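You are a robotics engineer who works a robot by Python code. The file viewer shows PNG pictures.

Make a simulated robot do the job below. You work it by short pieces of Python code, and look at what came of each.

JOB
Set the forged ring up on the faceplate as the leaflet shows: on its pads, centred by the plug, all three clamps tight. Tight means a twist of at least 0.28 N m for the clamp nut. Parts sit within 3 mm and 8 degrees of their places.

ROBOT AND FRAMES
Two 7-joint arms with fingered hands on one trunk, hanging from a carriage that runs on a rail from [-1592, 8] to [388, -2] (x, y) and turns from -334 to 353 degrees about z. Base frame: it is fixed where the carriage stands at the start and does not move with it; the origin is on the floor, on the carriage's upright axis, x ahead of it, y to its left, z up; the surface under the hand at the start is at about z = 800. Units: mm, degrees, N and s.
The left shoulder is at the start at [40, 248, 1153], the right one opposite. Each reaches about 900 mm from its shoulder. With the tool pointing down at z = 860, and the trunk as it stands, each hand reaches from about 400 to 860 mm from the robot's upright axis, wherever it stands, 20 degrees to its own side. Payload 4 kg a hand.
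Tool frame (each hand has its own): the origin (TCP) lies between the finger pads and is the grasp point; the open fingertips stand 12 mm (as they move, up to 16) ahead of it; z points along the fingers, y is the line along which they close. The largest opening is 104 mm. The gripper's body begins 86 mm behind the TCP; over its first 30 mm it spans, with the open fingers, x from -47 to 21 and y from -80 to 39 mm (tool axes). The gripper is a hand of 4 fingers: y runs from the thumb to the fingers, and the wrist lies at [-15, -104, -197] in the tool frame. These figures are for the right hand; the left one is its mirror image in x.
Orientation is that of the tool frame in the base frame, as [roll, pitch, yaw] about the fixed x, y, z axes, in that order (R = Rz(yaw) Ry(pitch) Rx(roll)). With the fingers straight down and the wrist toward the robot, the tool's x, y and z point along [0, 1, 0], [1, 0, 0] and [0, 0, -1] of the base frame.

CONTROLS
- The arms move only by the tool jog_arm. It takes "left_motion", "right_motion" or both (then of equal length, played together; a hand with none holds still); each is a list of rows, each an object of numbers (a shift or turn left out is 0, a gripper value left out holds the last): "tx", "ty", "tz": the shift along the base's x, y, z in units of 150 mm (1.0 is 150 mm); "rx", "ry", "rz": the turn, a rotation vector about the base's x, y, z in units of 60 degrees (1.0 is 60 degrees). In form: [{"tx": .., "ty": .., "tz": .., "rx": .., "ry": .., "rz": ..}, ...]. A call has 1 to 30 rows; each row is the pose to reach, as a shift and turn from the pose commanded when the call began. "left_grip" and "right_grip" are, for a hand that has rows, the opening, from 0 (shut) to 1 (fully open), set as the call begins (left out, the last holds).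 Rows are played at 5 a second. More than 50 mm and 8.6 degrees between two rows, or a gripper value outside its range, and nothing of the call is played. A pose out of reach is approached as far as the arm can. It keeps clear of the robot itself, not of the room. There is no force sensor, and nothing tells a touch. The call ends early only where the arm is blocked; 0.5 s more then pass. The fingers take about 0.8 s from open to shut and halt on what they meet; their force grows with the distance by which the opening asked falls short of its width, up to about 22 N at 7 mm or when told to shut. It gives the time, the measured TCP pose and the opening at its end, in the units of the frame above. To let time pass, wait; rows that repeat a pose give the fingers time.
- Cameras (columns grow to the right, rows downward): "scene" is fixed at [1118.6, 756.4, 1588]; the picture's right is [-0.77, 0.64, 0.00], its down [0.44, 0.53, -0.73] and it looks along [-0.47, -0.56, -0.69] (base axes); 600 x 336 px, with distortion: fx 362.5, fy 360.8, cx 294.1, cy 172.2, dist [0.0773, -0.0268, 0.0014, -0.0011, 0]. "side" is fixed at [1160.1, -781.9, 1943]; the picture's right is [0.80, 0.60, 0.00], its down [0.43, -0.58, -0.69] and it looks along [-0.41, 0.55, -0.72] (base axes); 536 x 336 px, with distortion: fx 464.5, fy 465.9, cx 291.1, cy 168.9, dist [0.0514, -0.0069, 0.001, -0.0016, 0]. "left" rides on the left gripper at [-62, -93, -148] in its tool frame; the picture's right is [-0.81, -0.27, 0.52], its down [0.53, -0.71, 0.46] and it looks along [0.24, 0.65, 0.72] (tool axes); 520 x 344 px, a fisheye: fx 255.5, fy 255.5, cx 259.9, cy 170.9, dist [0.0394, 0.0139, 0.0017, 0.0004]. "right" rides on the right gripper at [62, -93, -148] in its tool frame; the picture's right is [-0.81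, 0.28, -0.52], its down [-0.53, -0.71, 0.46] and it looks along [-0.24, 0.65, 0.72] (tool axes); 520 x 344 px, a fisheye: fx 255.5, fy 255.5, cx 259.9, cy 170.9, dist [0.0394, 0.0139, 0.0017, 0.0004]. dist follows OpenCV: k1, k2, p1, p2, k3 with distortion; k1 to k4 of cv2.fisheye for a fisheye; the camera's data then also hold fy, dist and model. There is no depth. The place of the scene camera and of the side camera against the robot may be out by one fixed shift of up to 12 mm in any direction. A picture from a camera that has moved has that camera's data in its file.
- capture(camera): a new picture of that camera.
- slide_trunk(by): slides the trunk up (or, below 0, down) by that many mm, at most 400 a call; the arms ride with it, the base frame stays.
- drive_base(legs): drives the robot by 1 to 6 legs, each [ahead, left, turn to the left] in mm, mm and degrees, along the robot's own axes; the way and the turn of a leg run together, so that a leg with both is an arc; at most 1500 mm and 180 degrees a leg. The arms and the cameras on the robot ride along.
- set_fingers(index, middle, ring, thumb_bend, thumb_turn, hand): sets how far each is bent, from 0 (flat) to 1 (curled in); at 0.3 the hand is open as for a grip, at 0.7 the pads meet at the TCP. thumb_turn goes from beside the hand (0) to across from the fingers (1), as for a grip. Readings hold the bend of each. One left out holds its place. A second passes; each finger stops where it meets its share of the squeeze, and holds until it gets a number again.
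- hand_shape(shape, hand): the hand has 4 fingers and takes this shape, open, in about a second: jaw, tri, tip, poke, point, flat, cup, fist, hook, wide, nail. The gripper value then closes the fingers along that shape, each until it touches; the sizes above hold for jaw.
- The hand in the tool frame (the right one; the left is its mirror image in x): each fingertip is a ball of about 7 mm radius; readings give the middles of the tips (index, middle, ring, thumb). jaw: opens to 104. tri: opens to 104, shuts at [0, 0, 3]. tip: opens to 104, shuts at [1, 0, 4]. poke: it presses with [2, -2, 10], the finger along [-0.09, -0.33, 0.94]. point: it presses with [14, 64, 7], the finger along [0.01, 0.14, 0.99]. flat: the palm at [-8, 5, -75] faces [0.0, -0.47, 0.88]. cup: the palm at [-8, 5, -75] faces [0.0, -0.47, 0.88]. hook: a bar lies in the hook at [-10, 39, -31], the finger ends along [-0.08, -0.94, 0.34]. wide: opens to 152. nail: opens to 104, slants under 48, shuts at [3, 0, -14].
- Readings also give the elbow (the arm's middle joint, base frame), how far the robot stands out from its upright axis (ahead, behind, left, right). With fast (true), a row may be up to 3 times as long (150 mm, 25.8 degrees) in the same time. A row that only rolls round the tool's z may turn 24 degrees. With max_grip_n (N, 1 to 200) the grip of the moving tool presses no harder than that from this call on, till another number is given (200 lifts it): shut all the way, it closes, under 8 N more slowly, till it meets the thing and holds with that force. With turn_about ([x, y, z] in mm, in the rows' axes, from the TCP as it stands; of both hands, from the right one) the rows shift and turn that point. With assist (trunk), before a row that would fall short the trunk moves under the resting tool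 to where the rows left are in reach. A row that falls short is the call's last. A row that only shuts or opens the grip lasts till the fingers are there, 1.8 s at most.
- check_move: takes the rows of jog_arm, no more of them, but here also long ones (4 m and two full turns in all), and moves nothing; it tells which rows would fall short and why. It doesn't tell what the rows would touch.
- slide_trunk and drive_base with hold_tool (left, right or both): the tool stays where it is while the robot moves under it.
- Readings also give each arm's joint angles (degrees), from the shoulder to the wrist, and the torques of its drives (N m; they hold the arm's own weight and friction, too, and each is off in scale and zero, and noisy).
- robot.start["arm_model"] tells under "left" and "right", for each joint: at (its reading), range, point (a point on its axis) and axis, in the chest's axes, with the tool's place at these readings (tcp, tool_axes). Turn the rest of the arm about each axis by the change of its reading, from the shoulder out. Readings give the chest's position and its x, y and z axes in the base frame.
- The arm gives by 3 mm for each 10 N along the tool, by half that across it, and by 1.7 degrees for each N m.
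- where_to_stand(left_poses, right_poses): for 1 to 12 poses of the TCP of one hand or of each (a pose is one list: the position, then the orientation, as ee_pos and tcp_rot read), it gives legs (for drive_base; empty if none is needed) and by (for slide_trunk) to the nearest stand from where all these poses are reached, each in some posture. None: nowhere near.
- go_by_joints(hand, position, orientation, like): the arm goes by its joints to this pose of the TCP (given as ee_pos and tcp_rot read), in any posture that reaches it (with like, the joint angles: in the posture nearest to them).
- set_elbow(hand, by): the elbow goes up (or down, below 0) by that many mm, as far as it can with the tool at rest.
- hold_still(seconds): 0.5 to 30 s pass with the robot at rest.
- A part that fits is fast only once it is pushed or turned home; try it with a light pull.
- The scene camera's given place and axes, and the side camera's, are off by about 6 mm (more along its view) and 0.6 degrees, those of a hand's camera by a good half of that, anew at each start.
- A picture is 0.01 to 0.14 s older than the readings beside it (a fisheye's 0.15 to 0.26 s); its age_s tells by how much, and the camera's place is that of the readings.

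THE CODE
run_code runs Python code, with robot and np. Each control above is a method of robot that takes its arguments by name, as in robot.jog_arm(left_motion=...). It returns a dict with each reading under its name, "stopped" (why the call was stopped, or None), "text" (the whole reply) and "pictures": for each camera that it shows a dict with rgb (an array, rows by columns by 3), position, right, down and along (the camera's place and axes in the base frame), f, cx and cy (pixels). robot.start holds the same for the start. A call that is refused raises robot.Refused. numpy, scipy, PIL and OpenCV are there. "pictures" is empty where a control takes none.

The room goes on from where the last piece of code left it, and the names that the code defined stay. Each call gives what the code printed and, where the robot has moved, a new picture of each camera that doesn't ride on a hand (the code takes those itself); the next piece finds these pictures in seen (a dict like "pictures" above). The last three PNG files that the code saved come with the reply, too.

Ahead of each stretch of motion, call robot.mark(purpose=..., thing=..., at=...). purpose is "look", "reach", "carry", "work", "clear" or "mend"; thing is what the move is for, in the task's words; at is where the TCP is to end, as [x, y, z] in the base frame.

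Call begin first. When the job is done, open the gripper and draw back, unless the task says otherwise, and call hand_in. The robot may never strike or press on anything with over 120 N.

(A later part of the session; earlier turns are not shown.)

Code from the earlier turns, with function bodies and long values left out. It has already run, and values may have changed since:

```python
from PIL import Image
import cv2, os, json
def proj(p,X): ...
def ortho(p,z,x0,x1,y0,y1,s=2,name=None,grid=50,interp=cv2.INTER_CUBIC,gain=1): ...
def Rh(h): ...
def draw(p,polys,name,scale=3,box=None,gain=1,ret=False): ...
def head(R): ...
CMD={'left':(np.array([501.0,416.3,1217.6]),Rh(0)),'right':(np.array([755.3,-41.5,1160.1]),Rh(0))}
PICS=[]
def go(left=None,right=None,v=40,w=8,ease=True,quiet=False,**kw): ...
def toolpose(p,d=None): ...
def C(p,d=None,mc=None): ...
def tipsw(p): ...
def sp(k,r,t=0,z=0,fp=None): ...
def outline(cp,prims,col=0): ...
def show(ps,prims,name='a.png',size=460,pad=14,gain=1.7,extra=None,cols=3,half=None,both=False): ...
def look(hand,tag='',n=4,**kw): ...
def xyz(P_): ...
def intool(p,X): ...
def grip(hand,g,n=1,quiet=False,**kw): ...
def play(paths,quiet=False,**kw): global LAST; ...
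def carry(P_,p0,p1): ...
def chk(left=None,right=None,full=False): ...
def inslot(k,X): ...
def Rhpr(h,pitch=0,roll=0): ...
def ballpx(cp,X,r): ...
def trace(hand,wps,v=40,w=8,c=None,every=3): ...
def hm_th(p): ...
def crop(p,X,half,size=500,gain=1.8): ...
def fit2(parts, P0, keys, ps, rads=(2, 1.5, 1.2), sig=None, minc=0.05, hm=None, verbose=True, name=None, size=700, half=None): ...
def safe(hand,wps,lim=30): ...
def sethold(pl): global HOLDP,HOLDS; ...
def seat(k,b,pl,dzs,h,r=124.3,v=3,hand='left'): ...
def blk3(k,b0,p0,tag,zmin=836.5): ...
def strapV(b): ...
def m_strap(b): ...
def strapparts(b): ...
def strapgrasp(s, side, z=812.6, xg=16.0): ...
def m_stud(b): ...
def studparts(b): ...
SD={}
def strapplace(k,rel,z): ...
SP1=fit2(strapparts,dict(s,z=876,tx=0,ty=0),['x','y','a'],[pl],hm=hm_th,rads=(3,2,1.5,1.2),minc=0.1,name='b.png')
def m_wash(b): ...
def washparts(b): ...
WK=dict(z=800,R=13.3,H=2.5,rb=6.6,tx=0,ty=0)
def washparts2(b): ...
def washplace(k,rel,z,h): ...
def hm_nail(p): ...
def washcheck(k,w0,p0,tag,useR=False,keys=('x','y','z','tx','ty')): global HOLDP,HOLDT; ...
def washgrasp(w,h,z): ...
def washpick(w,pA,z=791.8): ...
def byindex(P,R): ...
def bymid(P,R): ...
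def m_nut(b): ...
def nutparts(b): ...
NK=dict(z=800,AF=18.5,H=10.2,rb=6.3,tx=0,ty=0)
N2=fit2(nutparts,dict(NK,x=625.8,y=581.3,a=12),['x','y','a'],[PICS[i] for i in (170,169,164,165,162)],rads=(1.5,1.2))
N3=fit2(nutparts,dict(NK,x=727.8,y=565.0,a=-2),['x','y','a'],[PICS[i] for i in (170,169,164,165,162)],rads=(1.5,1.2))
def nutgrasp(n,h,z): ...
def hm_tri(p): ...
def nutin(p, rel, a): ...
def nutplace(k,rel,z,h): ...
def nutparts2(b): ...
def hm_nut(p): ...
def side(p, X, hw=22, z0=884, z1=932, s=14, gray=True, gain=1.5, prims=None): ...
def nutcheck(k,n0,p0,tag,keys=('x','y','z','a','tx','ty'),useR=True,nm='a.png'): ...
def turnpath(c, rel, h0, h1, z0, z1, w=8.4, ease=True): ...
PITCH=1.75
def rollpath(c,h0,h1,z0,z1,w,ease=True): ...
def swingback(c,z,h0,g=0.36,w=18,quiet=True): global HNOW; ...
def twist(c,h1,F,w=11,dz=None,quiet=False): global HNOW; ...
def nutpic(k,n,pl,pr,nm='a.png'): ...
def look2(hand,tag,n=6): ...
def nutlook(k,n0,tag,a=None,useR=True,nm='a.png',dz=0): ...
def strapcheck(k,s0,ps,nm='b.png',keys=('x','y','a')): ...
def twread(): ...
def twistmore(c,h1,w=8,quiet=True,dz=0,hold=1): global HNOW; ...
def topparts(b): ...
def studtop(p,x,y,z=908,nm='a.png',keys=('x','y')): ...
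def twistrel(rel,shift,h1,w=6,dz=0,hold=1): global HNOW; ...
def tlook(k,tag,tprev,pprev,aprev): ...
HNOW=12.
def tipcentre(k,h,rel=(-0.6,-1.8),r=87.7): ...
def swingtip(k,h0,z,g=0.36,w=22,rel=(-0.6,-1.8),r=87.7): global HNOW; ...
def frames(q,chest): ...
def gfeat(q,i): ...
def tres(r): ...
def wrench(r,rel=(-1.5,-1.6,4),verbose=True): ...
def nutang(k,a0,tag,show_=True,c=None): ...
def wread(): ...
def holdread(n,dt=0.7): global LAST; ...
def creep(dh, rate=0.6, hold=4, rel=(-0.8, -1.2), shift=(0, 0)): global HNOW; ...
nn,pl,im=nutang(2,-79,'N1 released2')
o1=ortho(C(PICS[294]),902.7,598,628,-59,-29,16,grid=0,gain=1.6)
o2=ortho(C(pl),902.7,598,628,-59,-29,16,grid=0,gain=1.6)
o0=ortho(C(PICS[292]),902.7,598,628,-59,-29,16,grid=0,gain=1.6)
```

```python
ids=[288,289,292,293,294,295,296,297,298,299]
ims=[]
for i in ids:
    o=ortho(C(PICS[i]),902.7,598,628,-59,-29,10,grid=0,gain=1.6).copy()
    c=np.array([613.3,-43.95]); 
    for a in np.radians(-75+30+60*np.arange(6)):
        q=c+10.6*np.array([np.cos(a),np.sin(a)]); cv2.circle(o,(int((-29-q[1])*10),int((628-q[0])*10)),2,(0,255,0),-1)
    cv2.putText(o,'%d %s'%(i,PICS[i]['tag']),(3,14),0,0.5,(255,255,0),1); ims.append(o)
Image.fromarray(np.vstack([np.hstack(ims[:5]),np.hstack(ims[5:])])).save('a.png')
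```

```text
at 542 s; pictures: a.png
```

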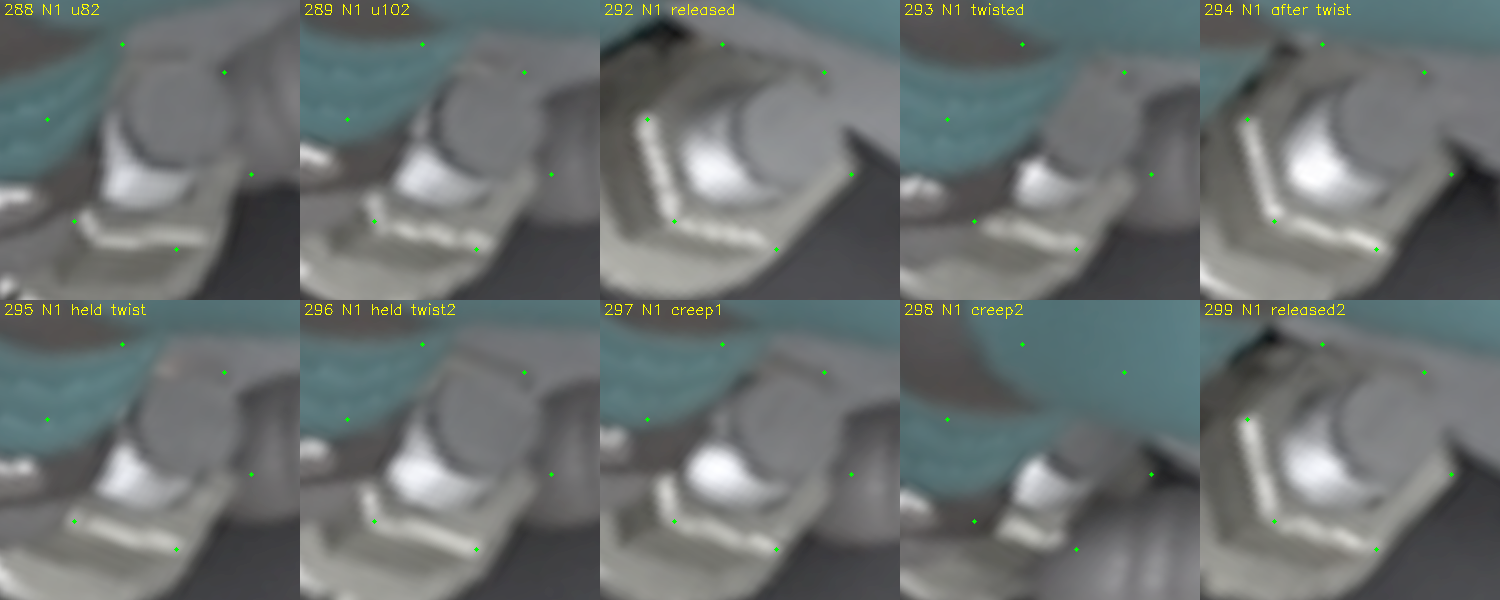

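```python
TC=np.array([-0.4,-1.4,0])
def nutgrasp(n,h,z,pitch=0): R=Rhpr(h,pitch,0); return np.array([n['x'],n['y'],z])-R@TC,R
X,R=CMD['left']
N2.update(H=9.8); N3.update(H=9.8)
Gh=nutgrasp(N2,12.4,832)
wps=[(X+[0,0,24],R,12),(np.array([612,20,936.]),Rh(-85),35),(np.array([615,220,932.]),Rh(-45),45),(np.array([623,520,875.]),Rh(5),48),(Gh[0]+[0,-4,14],Gh[1],30),(Gh[0],Gh[1],14)]
print(safe('left',wps))
robot.mark(purpose='reach',thing='second clamp nut',at=[float(v) for v in nutgrasp(N2,12.4,811.5)[0]])
go(left=wps,left_grip=0.32,max_grip_n=8)
pl=look('left','over N2')
n2=fit2(nutparts,N2,['x','y','a'],[pl],hm=hm_nut,rads=(2.5,1.5,1.2),name='a.png',size=500); print(intool(pl,xyz(n2)))
n3=fit2(nutparts,N3,['x','y','a'],[pl],hm=hm_nut,rads=(2.5,1.5,1.2))
Image.fromarray(draw(C(pl),outline(C(pl),m_nut(n3)),None,2.5,(0,0,520,344),1.4,True)).save('b.png')
```

```text
135.3185893663776
t 546.6 left [626.4 584.3 831.3] h 12.1 open 33.2 err [-0.61  1.49 -0.7 ] [-0.04  0.2  -0.3 ] 
     q [54.9, 81.7, -87.6, 84.7, 63.4, -23.4, 35.2] elb [223.9, 564.1, 1218.7] chest [120.9, -0.3, 1263.9] 
     tips [[0.2, 24.2, 3.3], [8.4, -4.7, -46.6], [25.6, -6.3, -54.9], [-0.4, -23.9, 3.0]] turn [0.0, -150.0]
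pic 300 tex 93 edges 0 rms 0.56 tool [626.51 583.61 831.99] -cmd [-0.49  0.8  -0.01] sd [0.07 0.07 0.15] rot [-0.11  0.18 -0.29]
x=625.67(0.07) y=582.38(0.07) a=10.62(1.12) n 132 rms 0.70
[-0.98 -0.98 31.99]
x=727.87(0.11) y=566.83(0.09) a=1.69(1.98) n 112 rms 0.67
at 547 s; pictures: scene, side, a.png, b.png
```

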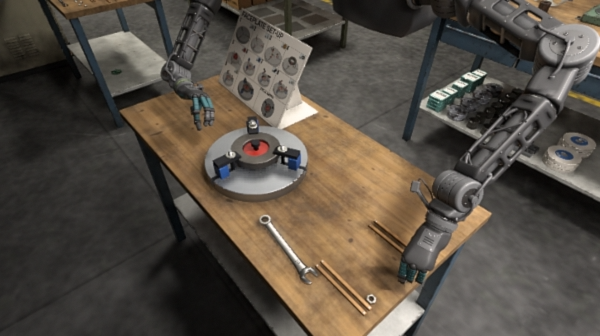

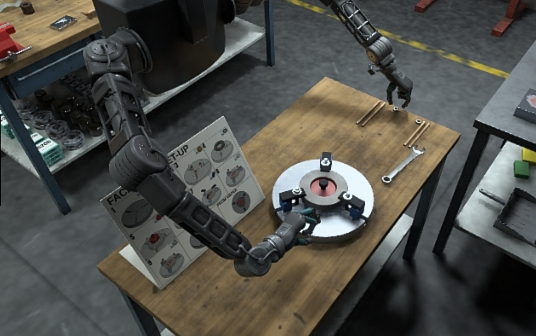

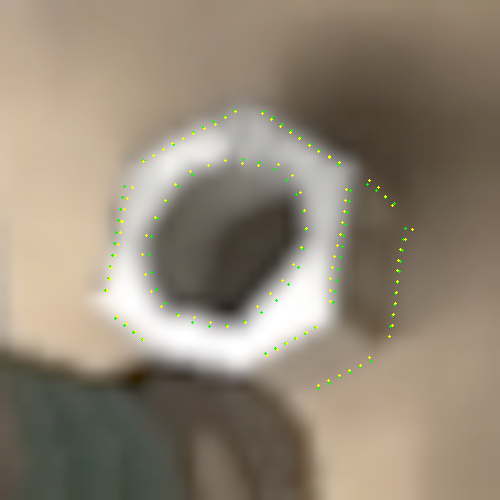

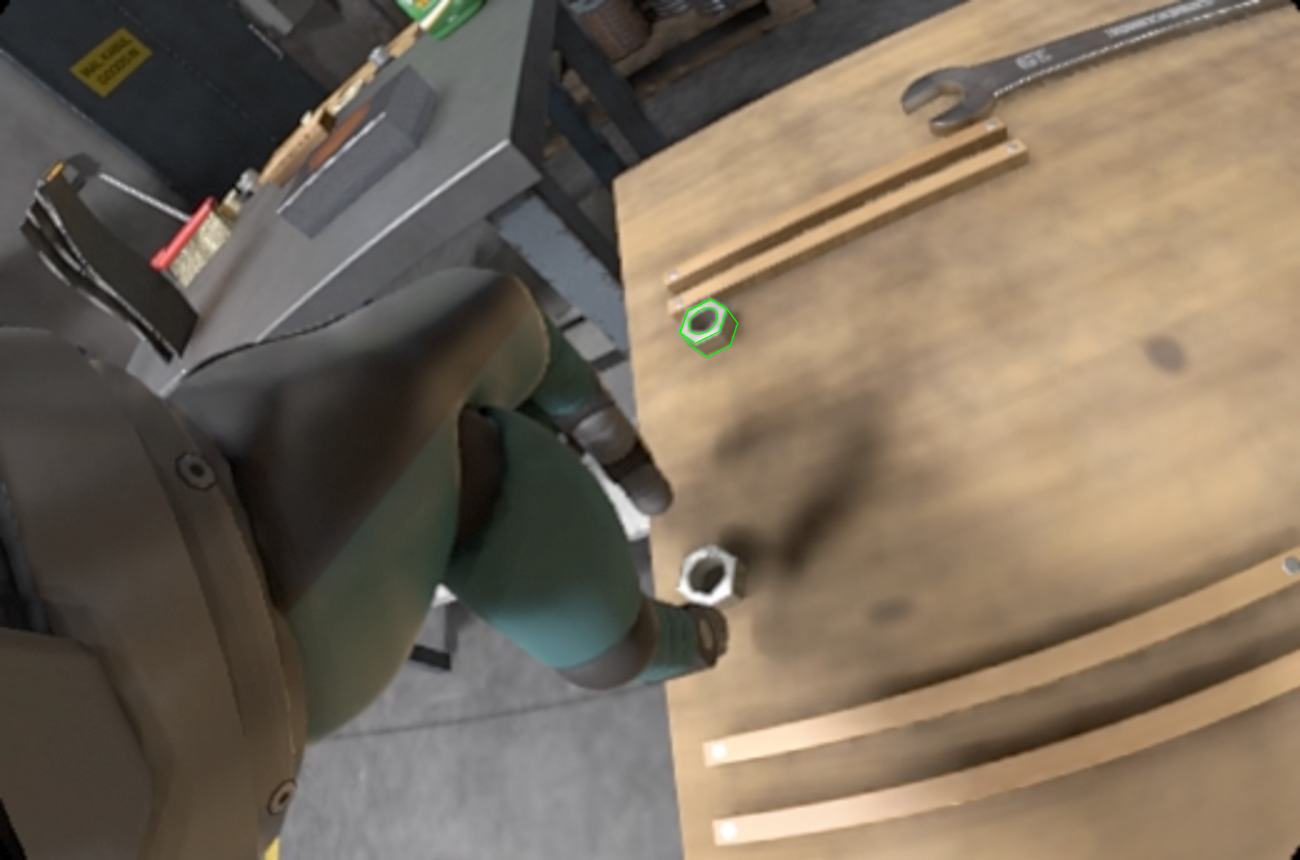

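```python
X,R=CMD['left']; e=intool(pl,xyz(n2))-np.array([-0.3,-1.0,0]); Xg=X+R[:,0]*e[0]+R[:,1]*e[1]; Xg[2]=811.6; Rg=Rh(11.5)
go(left=[(Xg+[0,0,7],Rg,7),(Xg,Rg,3)],quiet=True)
grip('left',0,max_grip_n=9)
plg=look('left','N2 gripped'); print(tipsw(plg)[[0,3]])
def hm_tip(p):
    if p['cam']!='left': return hm_nut(p)
    m=hm_th(p); cp=C(p); X,R=toolpose(p)
    for s in (0,0.5,1): cv2.fillPoly(m,[ballpx(cp,X+R@(p['tips'][0]+np.array([0,8,-12])*s),7.4)],1)
    return m
ng=fit2(nutparts,n2,['x','y','a'],[plg],hm=hm_tip,rads=(2.5,1.5,1.2),name='a.png',size=500,half=28); print(intool(plg,xyz(ng)))
robot.mark(purpose='carry',thing='second clamp nut',at=[613.6,107.1,911.0])
go(left=[(Xg+[0,0,22],Rg,8)])
pl=look('left','N2 lifted')
n=fit2(nutparts,carry(ng,plg,pl),['x','y','z','a','tx','ty'],[pl],hm=hm_tip,rads=(2,1.5,1.2),sig=dict(z=0.5,tx=4,ty=4)); print(intool(pl,xyz(n)))
show([plg,pl],m_nut(n),'b.png',cols=2,size=600,half=40) if False else Image.fromarray(np.hstack([crop(plg,xyz(ng)+[0,0,5],30,500,1.4),crop(pl,xyz(n)+[0,0,5],30,500,1.4)])).save('b.png')
```

```text
t 549.1 left [624.5 582.9 812.6] h 11.6 open 19.6 err [-2.67  0.75  1.  ] [0.04 0.31 0.1 ] 
     q [53.2, 79.8, -88.1, 82.5, 62.8, -21.2, 35.6] elb [230.1, 562.8, 1211.5] chest [120.9, -0.0, 1263.9] 
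     tips [[-0.6, 17.0, 4.0], [8.4, -4.7, -46.6], [25.6, -6.3, -54.9], [-0.4, -17.4, 4.1]] turn [0.0, -150.0]
pic 301 tex 95 edges 0 rms 0.54 tool [625.22 582.6  812.48] -cmd [-1.96  0.44  0.88] sd [0.07 0.06 0.13] rot [-0.11  0.24  0.1 ]
[[641.97 585.42 808.4 ]
 [608.23 578.7  808.46]]
x=625.98(0.10) y=582.46(0.07) a=11.54(1.35) n 94 rms 0.94
[-0.28  0.78 12.48]
t 550.7 left [626.7 581.  834.3] h 11.6 open 17.0 err [-0.47 -1.15  0.7 ] [-0.12  0.08  0.1 ] 
     q [54.4, 82.0, -86.8, 85.2, 64.0, -23.5, 34.2] elb [225.8, 563.0, 1221.7] chest [120.9, -0.3, 1263.9] 
     tips [[-1.4, 15.3, 3.4], [8.4, -3.4, -57.1], [25.1, -5.4, -63.9], [-0.5, -13.4, 2.8]] turn [0.0, -150.0]
pic 302 tex 96 edges 0 rms 0.56 tool [626.39 582.   834.24] -cmd [-0.78 -0.15  0.64] sd [0.07 0.07 0.15] rot [-0.12  0.12  0.06]
x=626.87(0.60) y=581.71(0.38) z=821.68(0.66) a=10.31(2.40) tx=-0.11(1.24) ty=4.61(2.79) n 70 rms 0.69
[-0.36  0.44 12.56]
at 551 s; pictures: scene, side, a.png, b.png
```

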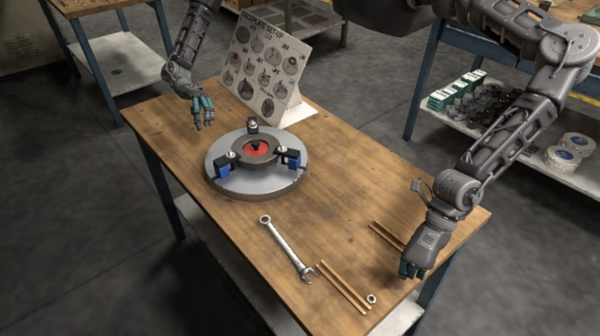

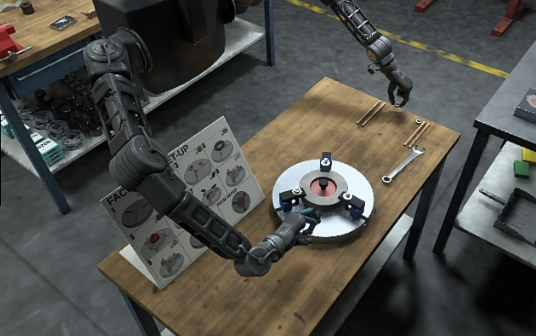

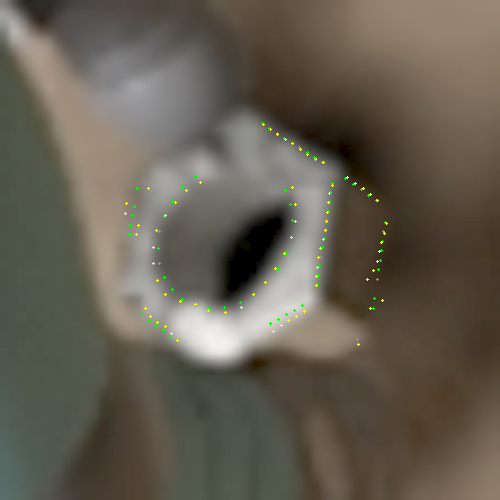

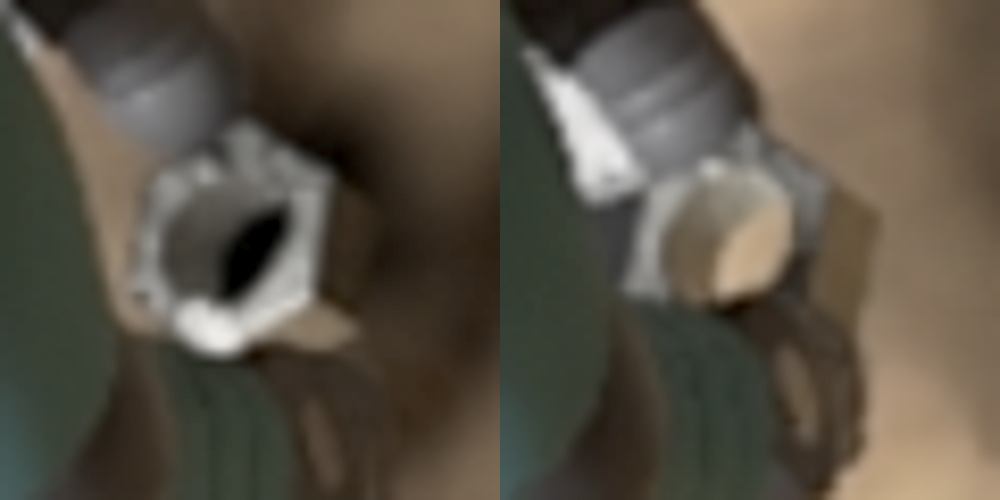

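```python
relN=np.array([-0.35,0.5,12.5])
T=nutplace(1,relN,913.5,38)
wps=[(np.array([624,545,875.]),Rh(13),25),(np.array([618,300,938.]),Rh(24),45),(T[0]+[0,25,14],Rh(36),35),(T[0]+[0,2,5],T[1],14),(T[0],T[1],5)]
print(safe('left',wps)); trace('left',wps)
print(chk(left=[w_[:2] for w_ in wps]+[(T[0]+[0,0,-15],Rh(h)) for h in range(38,-203,-20)]))
go(left=wps); HNOW=38.
pl=look('left','N2 over stud',n=8); pr=look('right','N2 over stud',n=8); sethold(pl)
n=fit2(nutparts2,nutin(pl,relN,0),['x','y','z','a','tx','ty'],[pl],hm=hm_tip,rads=(2,1.5,1.2),sig=dict(z=0.4,tx=3,ty=3)); print(intool(pl,xyz(n)),(xyz(n)-xyz(SD[1]))[:2])
cp=C(pl); c=np.round(proj(cp,np.array([xyz(n)]))[0]).astype(int)
a=draw(cp,outline(cp,m_nut(n)+m_stud(dict(SD[1],z0=79))+m_wash(dict(WK,x=SD[1]['x'],y=SD[1]['y'],z=889.6))),None,7,(c[0]-48,c[1]-48,c[0]+48,c[1]+48),1.7,True)
Image.fromarray(np.hstack([a,side(pr,[SD[1]['x'],SD[1]['y']],gray=False)])).save('a.png')
```

```text
150.45570749639612
0 True [626. 566. 852.] h 12 [ 55.  84. -86.  90.  59. -27.  40.] elb [ 217.  567. 1228.] leaf arm 358 hand 538
3 True [622. 473. 893.] h 16 [ 57.  85. -83. 108.  43. -43.  63.] elb [ 215.  568. 1234.] leaf arm 358 hand 450
6 True [619. 347. 926.] h 22 [ 60.  74. -81. 120.  35. -67.  81.] elb [ 264.  552. 1210.] leaf arm 358 hand 337
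9 True [616. 236. 939.] h 29 [ 62.  57. -80. 122.  32. -89.  95.] elb [ 342.  503. 1172.] leaf arm 269 hand 250
12 True [613. 134. 940.] h 36 [  62.   37.  -81.  115.   31. -104.  107.] elb [ 408.  420. 1139.] leaf arm 187 hand 173
15 True [613. 107. 926.] h 38 [  61.   32.  -82.  111.   30. -106.  110.] elb [ 419.  392. 1127.] leaf arm 165 hand 150
every row is in reach
t 554.8 left [612.9 106.9 925.3] h 37.8 open 17.3 err [-0.11 -0.19 -0.7 ] [-0.08 -0.06 -0.2 ] 
     q [62.7, 31.9, -83.7, 111.6, 31.4, -105.7, 111.0] elb [420.3, 392.9, 1129.8] chest [121.0, -1.4, 1261.9] 
     tips [[-1.4, 15.3, 3.4], [8.7, -1.5, -57.9], [25.9, -5.3, -65.4], [-1.3, -13.8, 2.0]] turn [270.0, -60.0]
pic 303 tex 107 edges 88 rms 0.60 tool [612.41 106.61 925.31] -cmd [-0.6  -0.47 -0.69] sd [0.07 0.07 0.07] rot [-0.04  0.03 -0.14]
pic 304 tex 28 edges 111 rms 0.85 tool [ 733.86 -137.75  898.8 ] -cmd [-1.14  0.25  0.8 ] sd [0.16 0.13 0.08] rot [0.05 0.14 0.01]
x=612.95(0.43) y=106.33(0.43) z=913.08(0.56) a=37.70(2.00) tx=-2.43(0.89) ty=4.35(2.46) n 70 rms 0.65
[-0.56  0.26 12.23] [-0.67 -0.79]
at 555 s; pictures: scene, side, a.png
```

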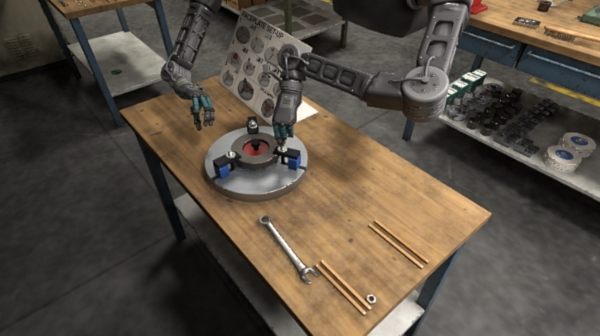

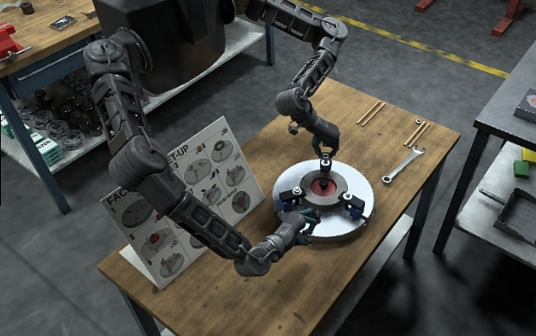

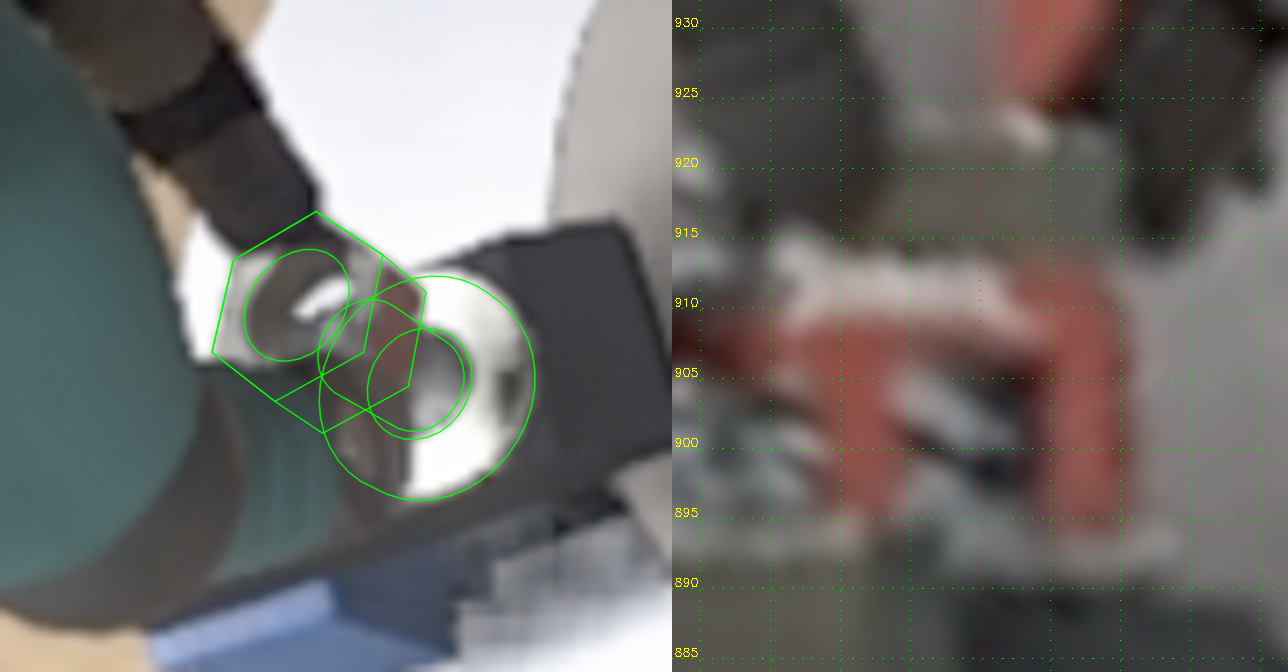

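```python
X,R=CMD['left']; X1=X+[0,0.5,0]
go(left=[(X1+[0,0,-3],R,3),(X1+[0,0,-10],R,2.2)]); wread()
def nutcheck2(k,n0,p0,tag,nm='a.png',keys=('x','y','z','a','tx','ty')):
    pl=look2('left',tag); pr=look('right',tag,n=6,verbose=False); sethold(pl)
    n=fit2(nutparts2,carry(n0,p0,pl),list(keys),[pl],hm=hm_tip,rads=(2,1.5,1.2),sig=dict(z=0.4,tx=3,ty=3))
    print('nut r,t,z',inslot(k,xyz(n)),'in tool',intool(pl,xyz(n)),'a-h %.1f'%((n['a']-head(toolpose(pl)[1])+30)%60-30))
    nutpic(k,n,pl,pr,nm); return n,pl,pr
n,pl,pr=nutcheck2(1,n,pl,'N2 on stud')
```

```text
t 556.7 left [612.  108.  916.6] h 37.9 open 17.3 err [-1.01  0.41  0.6 ] [-0.08 -0.06 -0.1 ] 
     q [61.9, 32.0, -84.2, 110.9, 30.4, -104.7, 111.2] elb [417.4, 391.0, 1131.7] chest [121.0, -1.3, 1261.9] 
     tips [[0.1, 13.8, 3.3], [8.7, -1.5, -57.9], [26.2, -4.5, -65.8], [-1.7, -14.2, 3.2]] turn [270.0, -60.0]
herr -0.10 perr [ 0.9 -0.5 -0.6] tips [[0.1, 13.8, 3.3], [-1.7, -14.2, 3.2]]  t 556.7 h 37.9 F(tool) [-0.6  0.3  0.8]  Mz(cw) -0.07 +-0.08  chi 0.8
pic 305 tex 102 edges 91 rms 0.56 tool [612.81 107.31 916.79] -cmd [-0.2  -0.28  0.79] sd [0.07 0.07 0.07] rot [-0.07 -0.02 -0.18]
x=613.02(0.48) y=106.65(0.42) z=904.84(0.55) a=41.27(2.05) tx=-1.08(1.05) ty=4.58(2.87) n 68 rms 0.70
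nut r,t,z [ 86.85   1.89 904.84] in tool [-0.64 -0.23 11.95] a-h 3.5
at 557 s; pictures: scene, side, a.png
```

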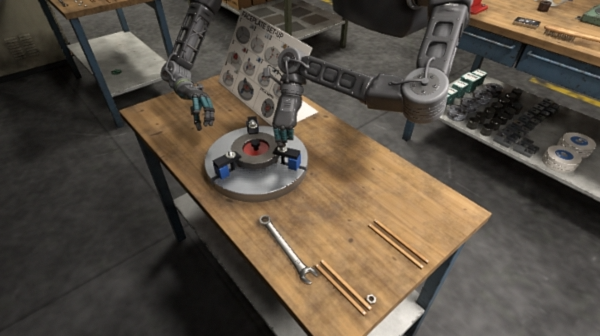

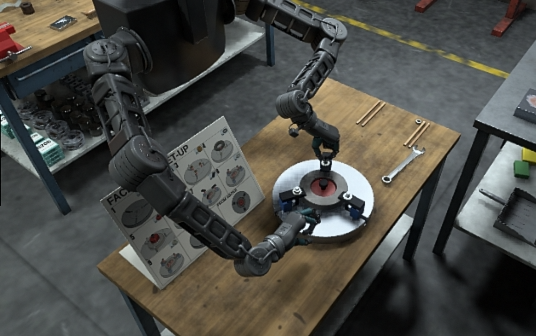

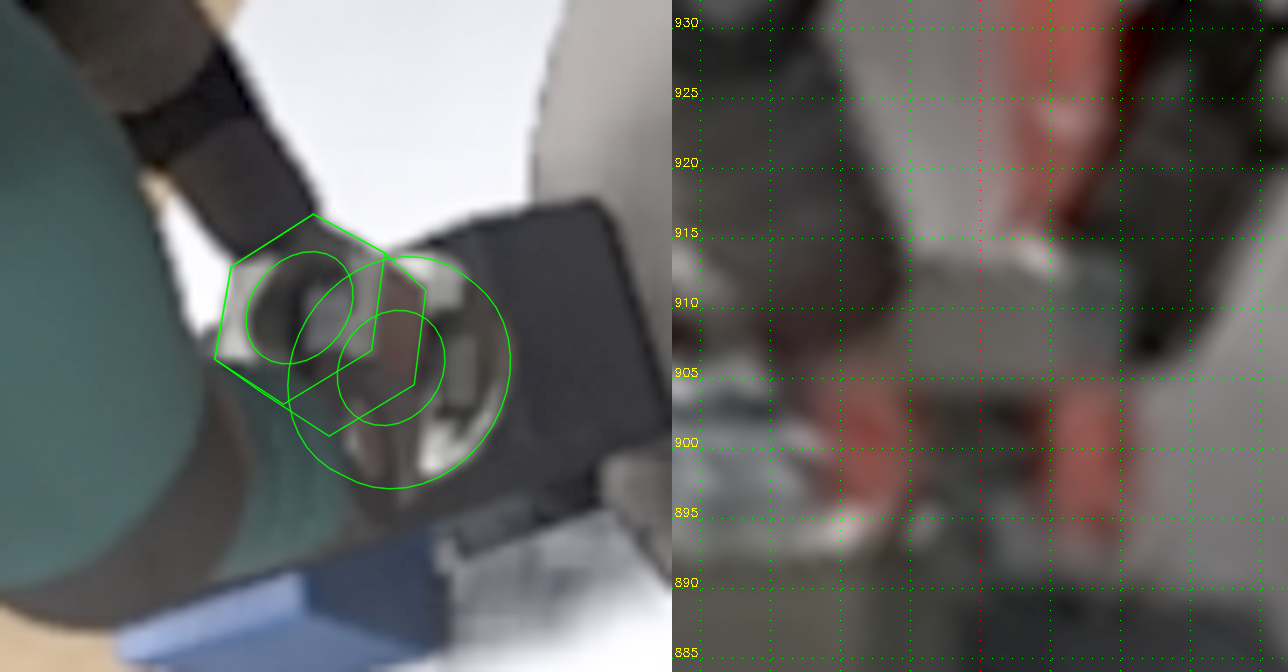

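```python
X,R=CMD['left']; ct=sp(1,87.5,0,0)[:2]; print(ct)
X1=np.r_[(X[:2]+ct-R[:2,:2]@np.array([-0.5,0.0]))/2,910.4]
go(left=[(X1,R,2)],quiet=True); wread()
n,pl,pr=nutcheck2(1,n,pl,'N2 at thread')
```

```text
[614.34 108.15]
herr -0.10 perr [ 1.  -0.3 -1.3] tips [[0.1, 13.8, 3.3], [-1.2, -14.4, 3.0]]  t 558.2 h 37.9 F(tool) [-0.  -0.   2.5]  Mz(cw) -0.06 +-0.08  chi 1.1
pic 307 tex 96 edges 86 rms 0.54 tool [613.21 107.69 910.73] -cmd [-0.31 -0.37  0.33] sd [0.07 0.07 0.07] rot [-0.06 -0.07 -0.17]
x=613.69(0.40) y=106.80(0.45) z=899.06(0.56) a=45.08(2.08) tx=-1.85(1.04) ty=2.64(2.15) n 68 rms 0.79
nut r,t,z [ 86.65   1.23 899.06] in tool [-0.98 -0.17 11.68] a-h 7.2
at 558 s; pictures: scene, side, a.png
```

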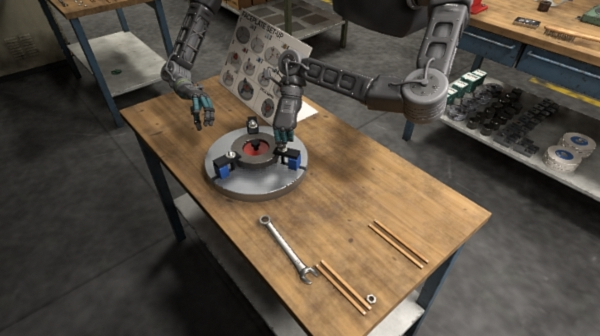

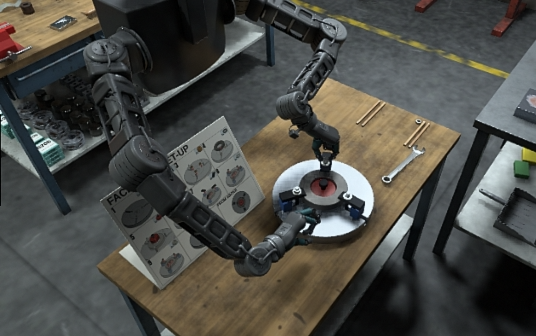

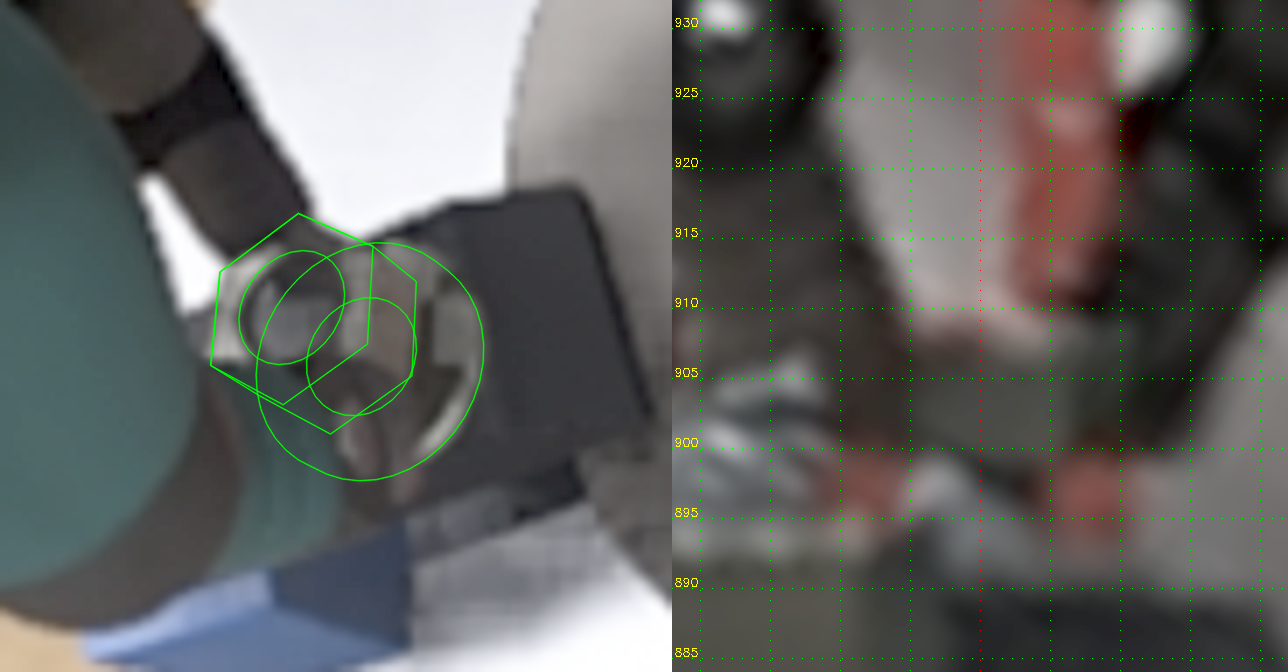

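```python
def twisttip(k,h1,rel,F=None,w=12,dz=None,r=87.5,hold=0):
    global HNOW
    X,R=CMD['left']; rel=np.array(rel,float); c=X[:2]+R[:2,:2]@rel; ct=sp(k,r,0,0)[:2]; dz=PITCH*(h1-HNOW)/360 if dz is None else dz
    n_=max(0,int(np.ceil(abs(h1-HNOW)/w-1.25))); wt=np.r_[[0.5],np.ones(n_),[0.55,0.2,0.0],[0.0]*hold]; ts=np.cumsum(wt)/wt.sum(); P=[(X,R)] if F else []
    for s in ts:
        Rs=Rh(HNOW+(h1-HNOW)*s); P.append((np.r_[c+(ct-c)*min(1,3*s)-Rs[:2,:2]@rel,X[2]+dz*s],Rs))
    kw=dict(left_grip=0,max_grip_n=F) if F else {}
    play({'left':P},True,fast=w>8.4,**kw); HNOW=h1; wread()
robot.mark(purpose='work',thing='second clamp nut: screw it down',at=[614.3,108.1,904.0])
twisttip(1,-202,[-0.8,0.0],w=11,dz=-1.4); TURN=240
n,pl,pr=nutcheck2(1,n,pl,'N2 stroke1',keys=('x','y','z','a'))
s1=strapcheck(1,SP1,[pl],nm=None)
```

```text
herr -0.10 perr [-1.5  0.3 -0.9] tips [[0.1, 13.8, 3.3], [0.4, -14.2, 3.1]]  t 563.3 h -202.1 F(tool) [-0.   0.3  2.8]  Mz(cw) 0.04 +-0.07  chi 0.8
pic 309 tex 338 edges 67 rms 0.55 tool [613.23 108.18 909.32] -cmd [-0.81  0.77  0.32] sd [0.05 0.04 0.07] rot [-0.19  0.24  1.86]
x=614.15(0.39) y=108.81(0.12) z=898.20(0.54) a=166.48(1.83) n 70 rms 0.75
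nut r,t,z [ 88.17  -0.16 898.2 ] in tool [-0.95 -0.68 11.11] a-h 6.6
x=614.65(0.06) y=107.82(0.06) a=119.61(0.12) n 274 rms 0.73
strap 1 r,t [87.06 -0.11] yaw -0.1
at 563 s; pictures: scene, side, a.png
```

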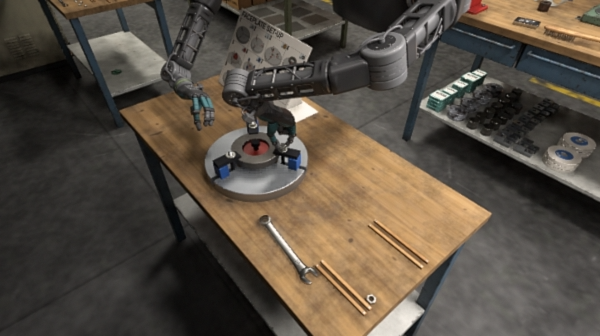

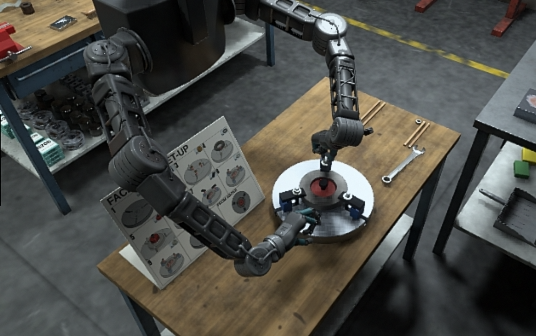

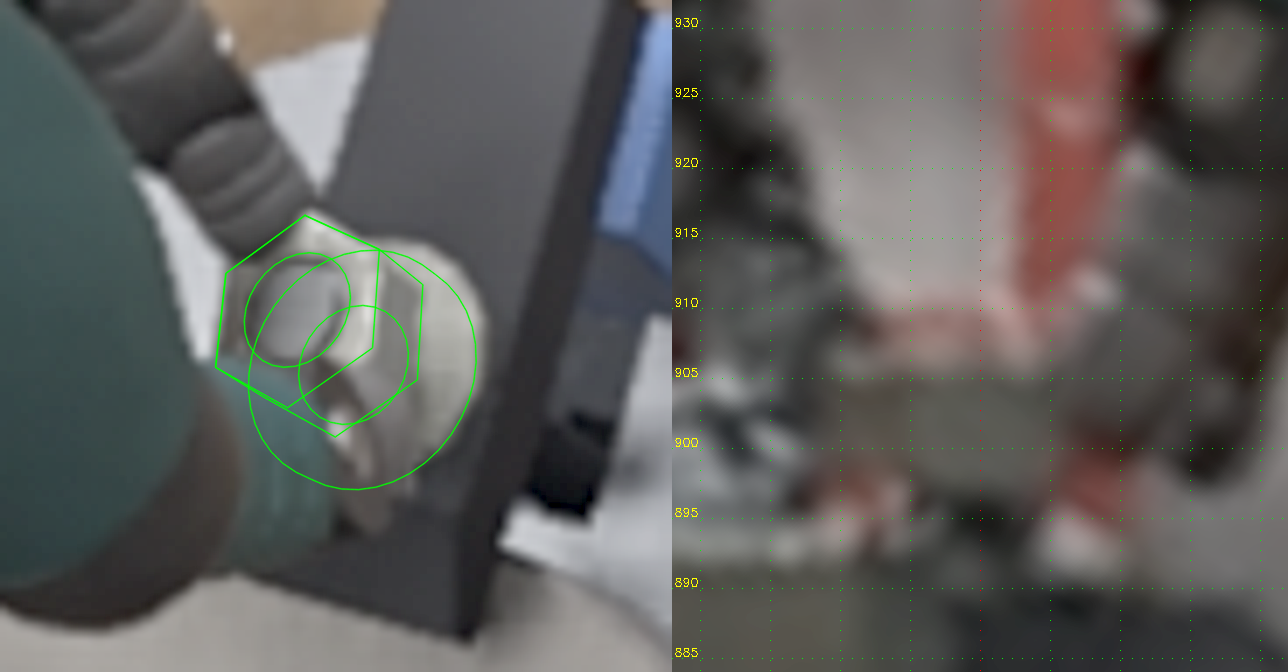

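```python
def stroke(k,h0,h1,zn,F=10,rel=(-0.5,-1.0),w=13,r=87.5):
    global TURN
    swingtip(k,h0,max(zn+10.8,904.4),g=0.35,w=22,rel=rel,r=r)
    X,R=CMD['left']; dz=max(PITCH*(h1-h0)/360,904.2-X[2])
    twisttip(k,h1,rel,F=F,w=w,dz=dz,r=r); TURN+=h0-h1
def endlook(k,zn,tag,nm='a.png'):
    pl=look2('left',tag); pr=look('right',tag,n=6,verbose=False); sethold(pl); c=sp(k,87.5,0,0)
    n=fit2(nutparts2,dict(NK,x=c[0],y=c[1],z=zn,a=head(toolpose(pl)[1])+2),['x','y','a'],[pl],hm=hm_tip,rads=(2.5,1.5,1.2),sig=dict(x=1.5,y=1.5,a=10),verbose=False)
    print('TURN',TURN,'nut r,t',inslot(k,xyz(n))[:2],'in tool',intool(pl,xyz(n)),'a-h %.1f'%((n['a']-head(toolpose(pl)[1])+30)%60-30))
    nutpic(k,n,pl,pr,nm); return n,pl,pr
for i in range(2):
    stroke(1,38,-202,899.1-TURN*PITCH/360)
    n,pl,pr=endlook(1,899.1-TURN*PITCH/360,'N2 stroke%d'%(i+2),nm='ab'[i]+'.png')
    s1=strapcheck(1,s1,[pl],nm=None)
```

```text
herr  0.00 perr [ 1.1 -1.  -0.7] tips [[0.7, 14.2, 4.0], [0.3, -14.9, 3.2]]  t 573.2 h -202.0 F(tool) [ 0.1  0.2 -0. ]  Mz(cw) -0.00 +-0.07  chi 1.3
pic 311 tex 336 edges 66 rms 0.52 tool [612.64 108.09 907.  ] -cmd [-0.59  0.03 -0.56] sd [0.05 0.04 0.07] rot [-0.32  0.12  1.54]
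TURN 480 nut r,t [88.37  0.97] in tool [-0.53 -0.29 10.23] a-h 2.1
x=614.48(0.06) y=107.61(0.06) a=119.43(0.12) n 281 rms 0.75
strap 1 r,t [86.96  0.15] yaw -0.3
herr  0.00 perr [0.1 0.1 1.1] tips [[-0.4, 14.5, 4.3], [-0.1, -15.1, 3.2]]  t 583.2 h -202.0 F(tool) [-0.4  0.5 -0.4]  Mz(cw) 0.04 +-0.07  chi 0.9
pic 313 tex 338 edges 70 rms 0.51 tool [611.7  109.09 905.81] -cmd [-1.53  1.03 -0.59] sd [0.05 0.04 0.06] rot [-0.19 -0.07 -0.03]
TURN 720 nut r,t [89.32  1.65] in tool [ 0.02 -0.33 10.21] a-h 2.1
x=614.16(0.06) y=107.85(0.06) a=119.24(0.12) n 287 rms 0.76
strap 1 r,t [87.33  0.31] yaw -0.5
at 583 s; pictures: scene, side, a.png, b.png
```

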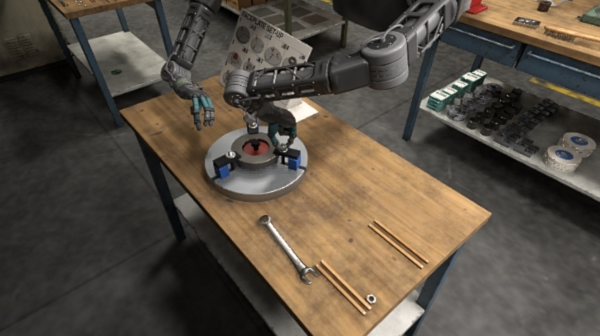

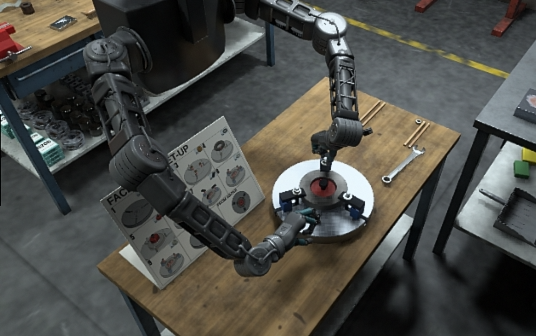

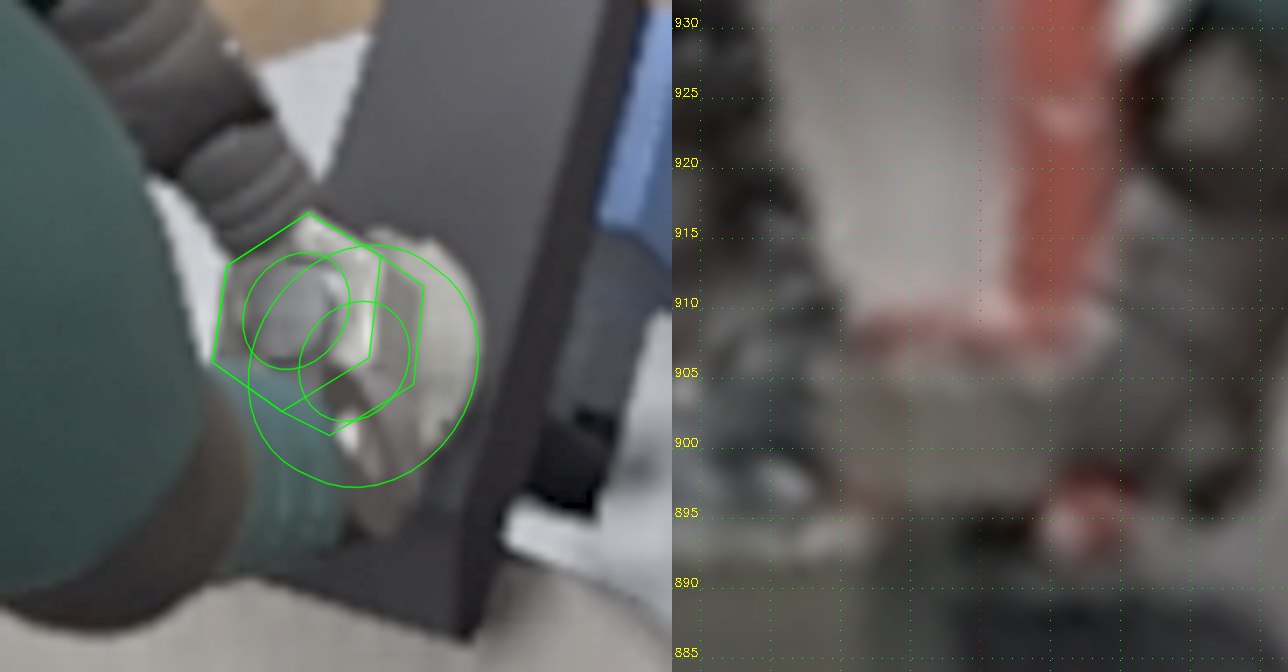

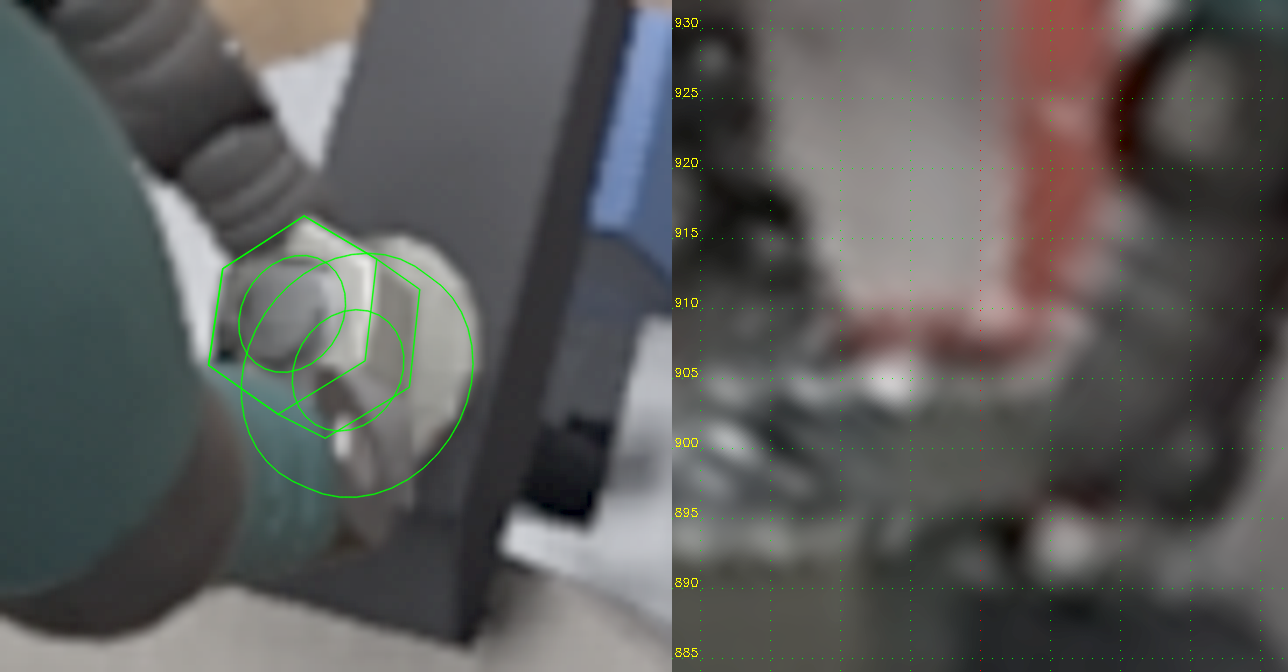

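```python
for i in range(2):
    stroke(1,38,-202,899.1-TURN*PITCH/360,rel=(-0.3,-0.4),r=87.1)
    n,pl,pr=endlook(1,max(892.9,899.1-TURN*PITCH/360),'N2 stroke%d'%(i+4),nm='ab'[i]+'.png')
    s1=strapcheck(1,s1,[pl],nm=None)
```

```text
herr -0.10 perr [0.7 1.7 0.3] tips [[-0.1, 14.6, 3.8], [-0.1, -15.0, 2.9]]  t 593.6 h -202.1 F(tool) [-0.3 -0.3  0.1]  Mz(cw) -0.08 +-0.07  chi 1.4
pic 315 tex 336 edges 67 rms 0.50 tool [613.12 108.51 905.1 ] -cmd [-0.93  0.84 -0.13] sd [0.04 0.04 0.06] rot [-0.06  0.18  1.07]
TURN 960 nut r,t [89.07  0.45] in tool [-0.76  0.2  10.67] a-h 2.4
x=613.98(0.06) y=108.05(0.06) a=119.14(0.12) n 276 rms 0.76
strap 1 r,t [87.6   0.37] yaw -0.6
herr  0.00 perr [0.8 2.1 0.4] tips [[-1.4, 13.2, 3.9], [0.0, -16.1, 3.3]]  t 603.8 h -202.0 F(tool) [ 0.1 -0.1 -0. ]  Mz(cw) 0.07 +-0.07  chi 1.4
pic 317 tex 336 edges 69 rms 0.51 tool [612.33 108.2  903.02] -cmd [-1.73  0.53 -1.18] sd [0.05 0.04 0.06] rot [ 0.06 -0.04  0.3 ]
TURN 1200 nut r,t [87.56  0.66] in tool [-0.2  -1.43  9.75] a-h 4.1
x=613.72(0.06) y=108.11(0.06) a=118.79(0.11) n 255 rms 0.71
strap 1 r,t [87.78  0.56] yaw -0.9
at 604 s; pictures: scene, side, a.png, b.png
```

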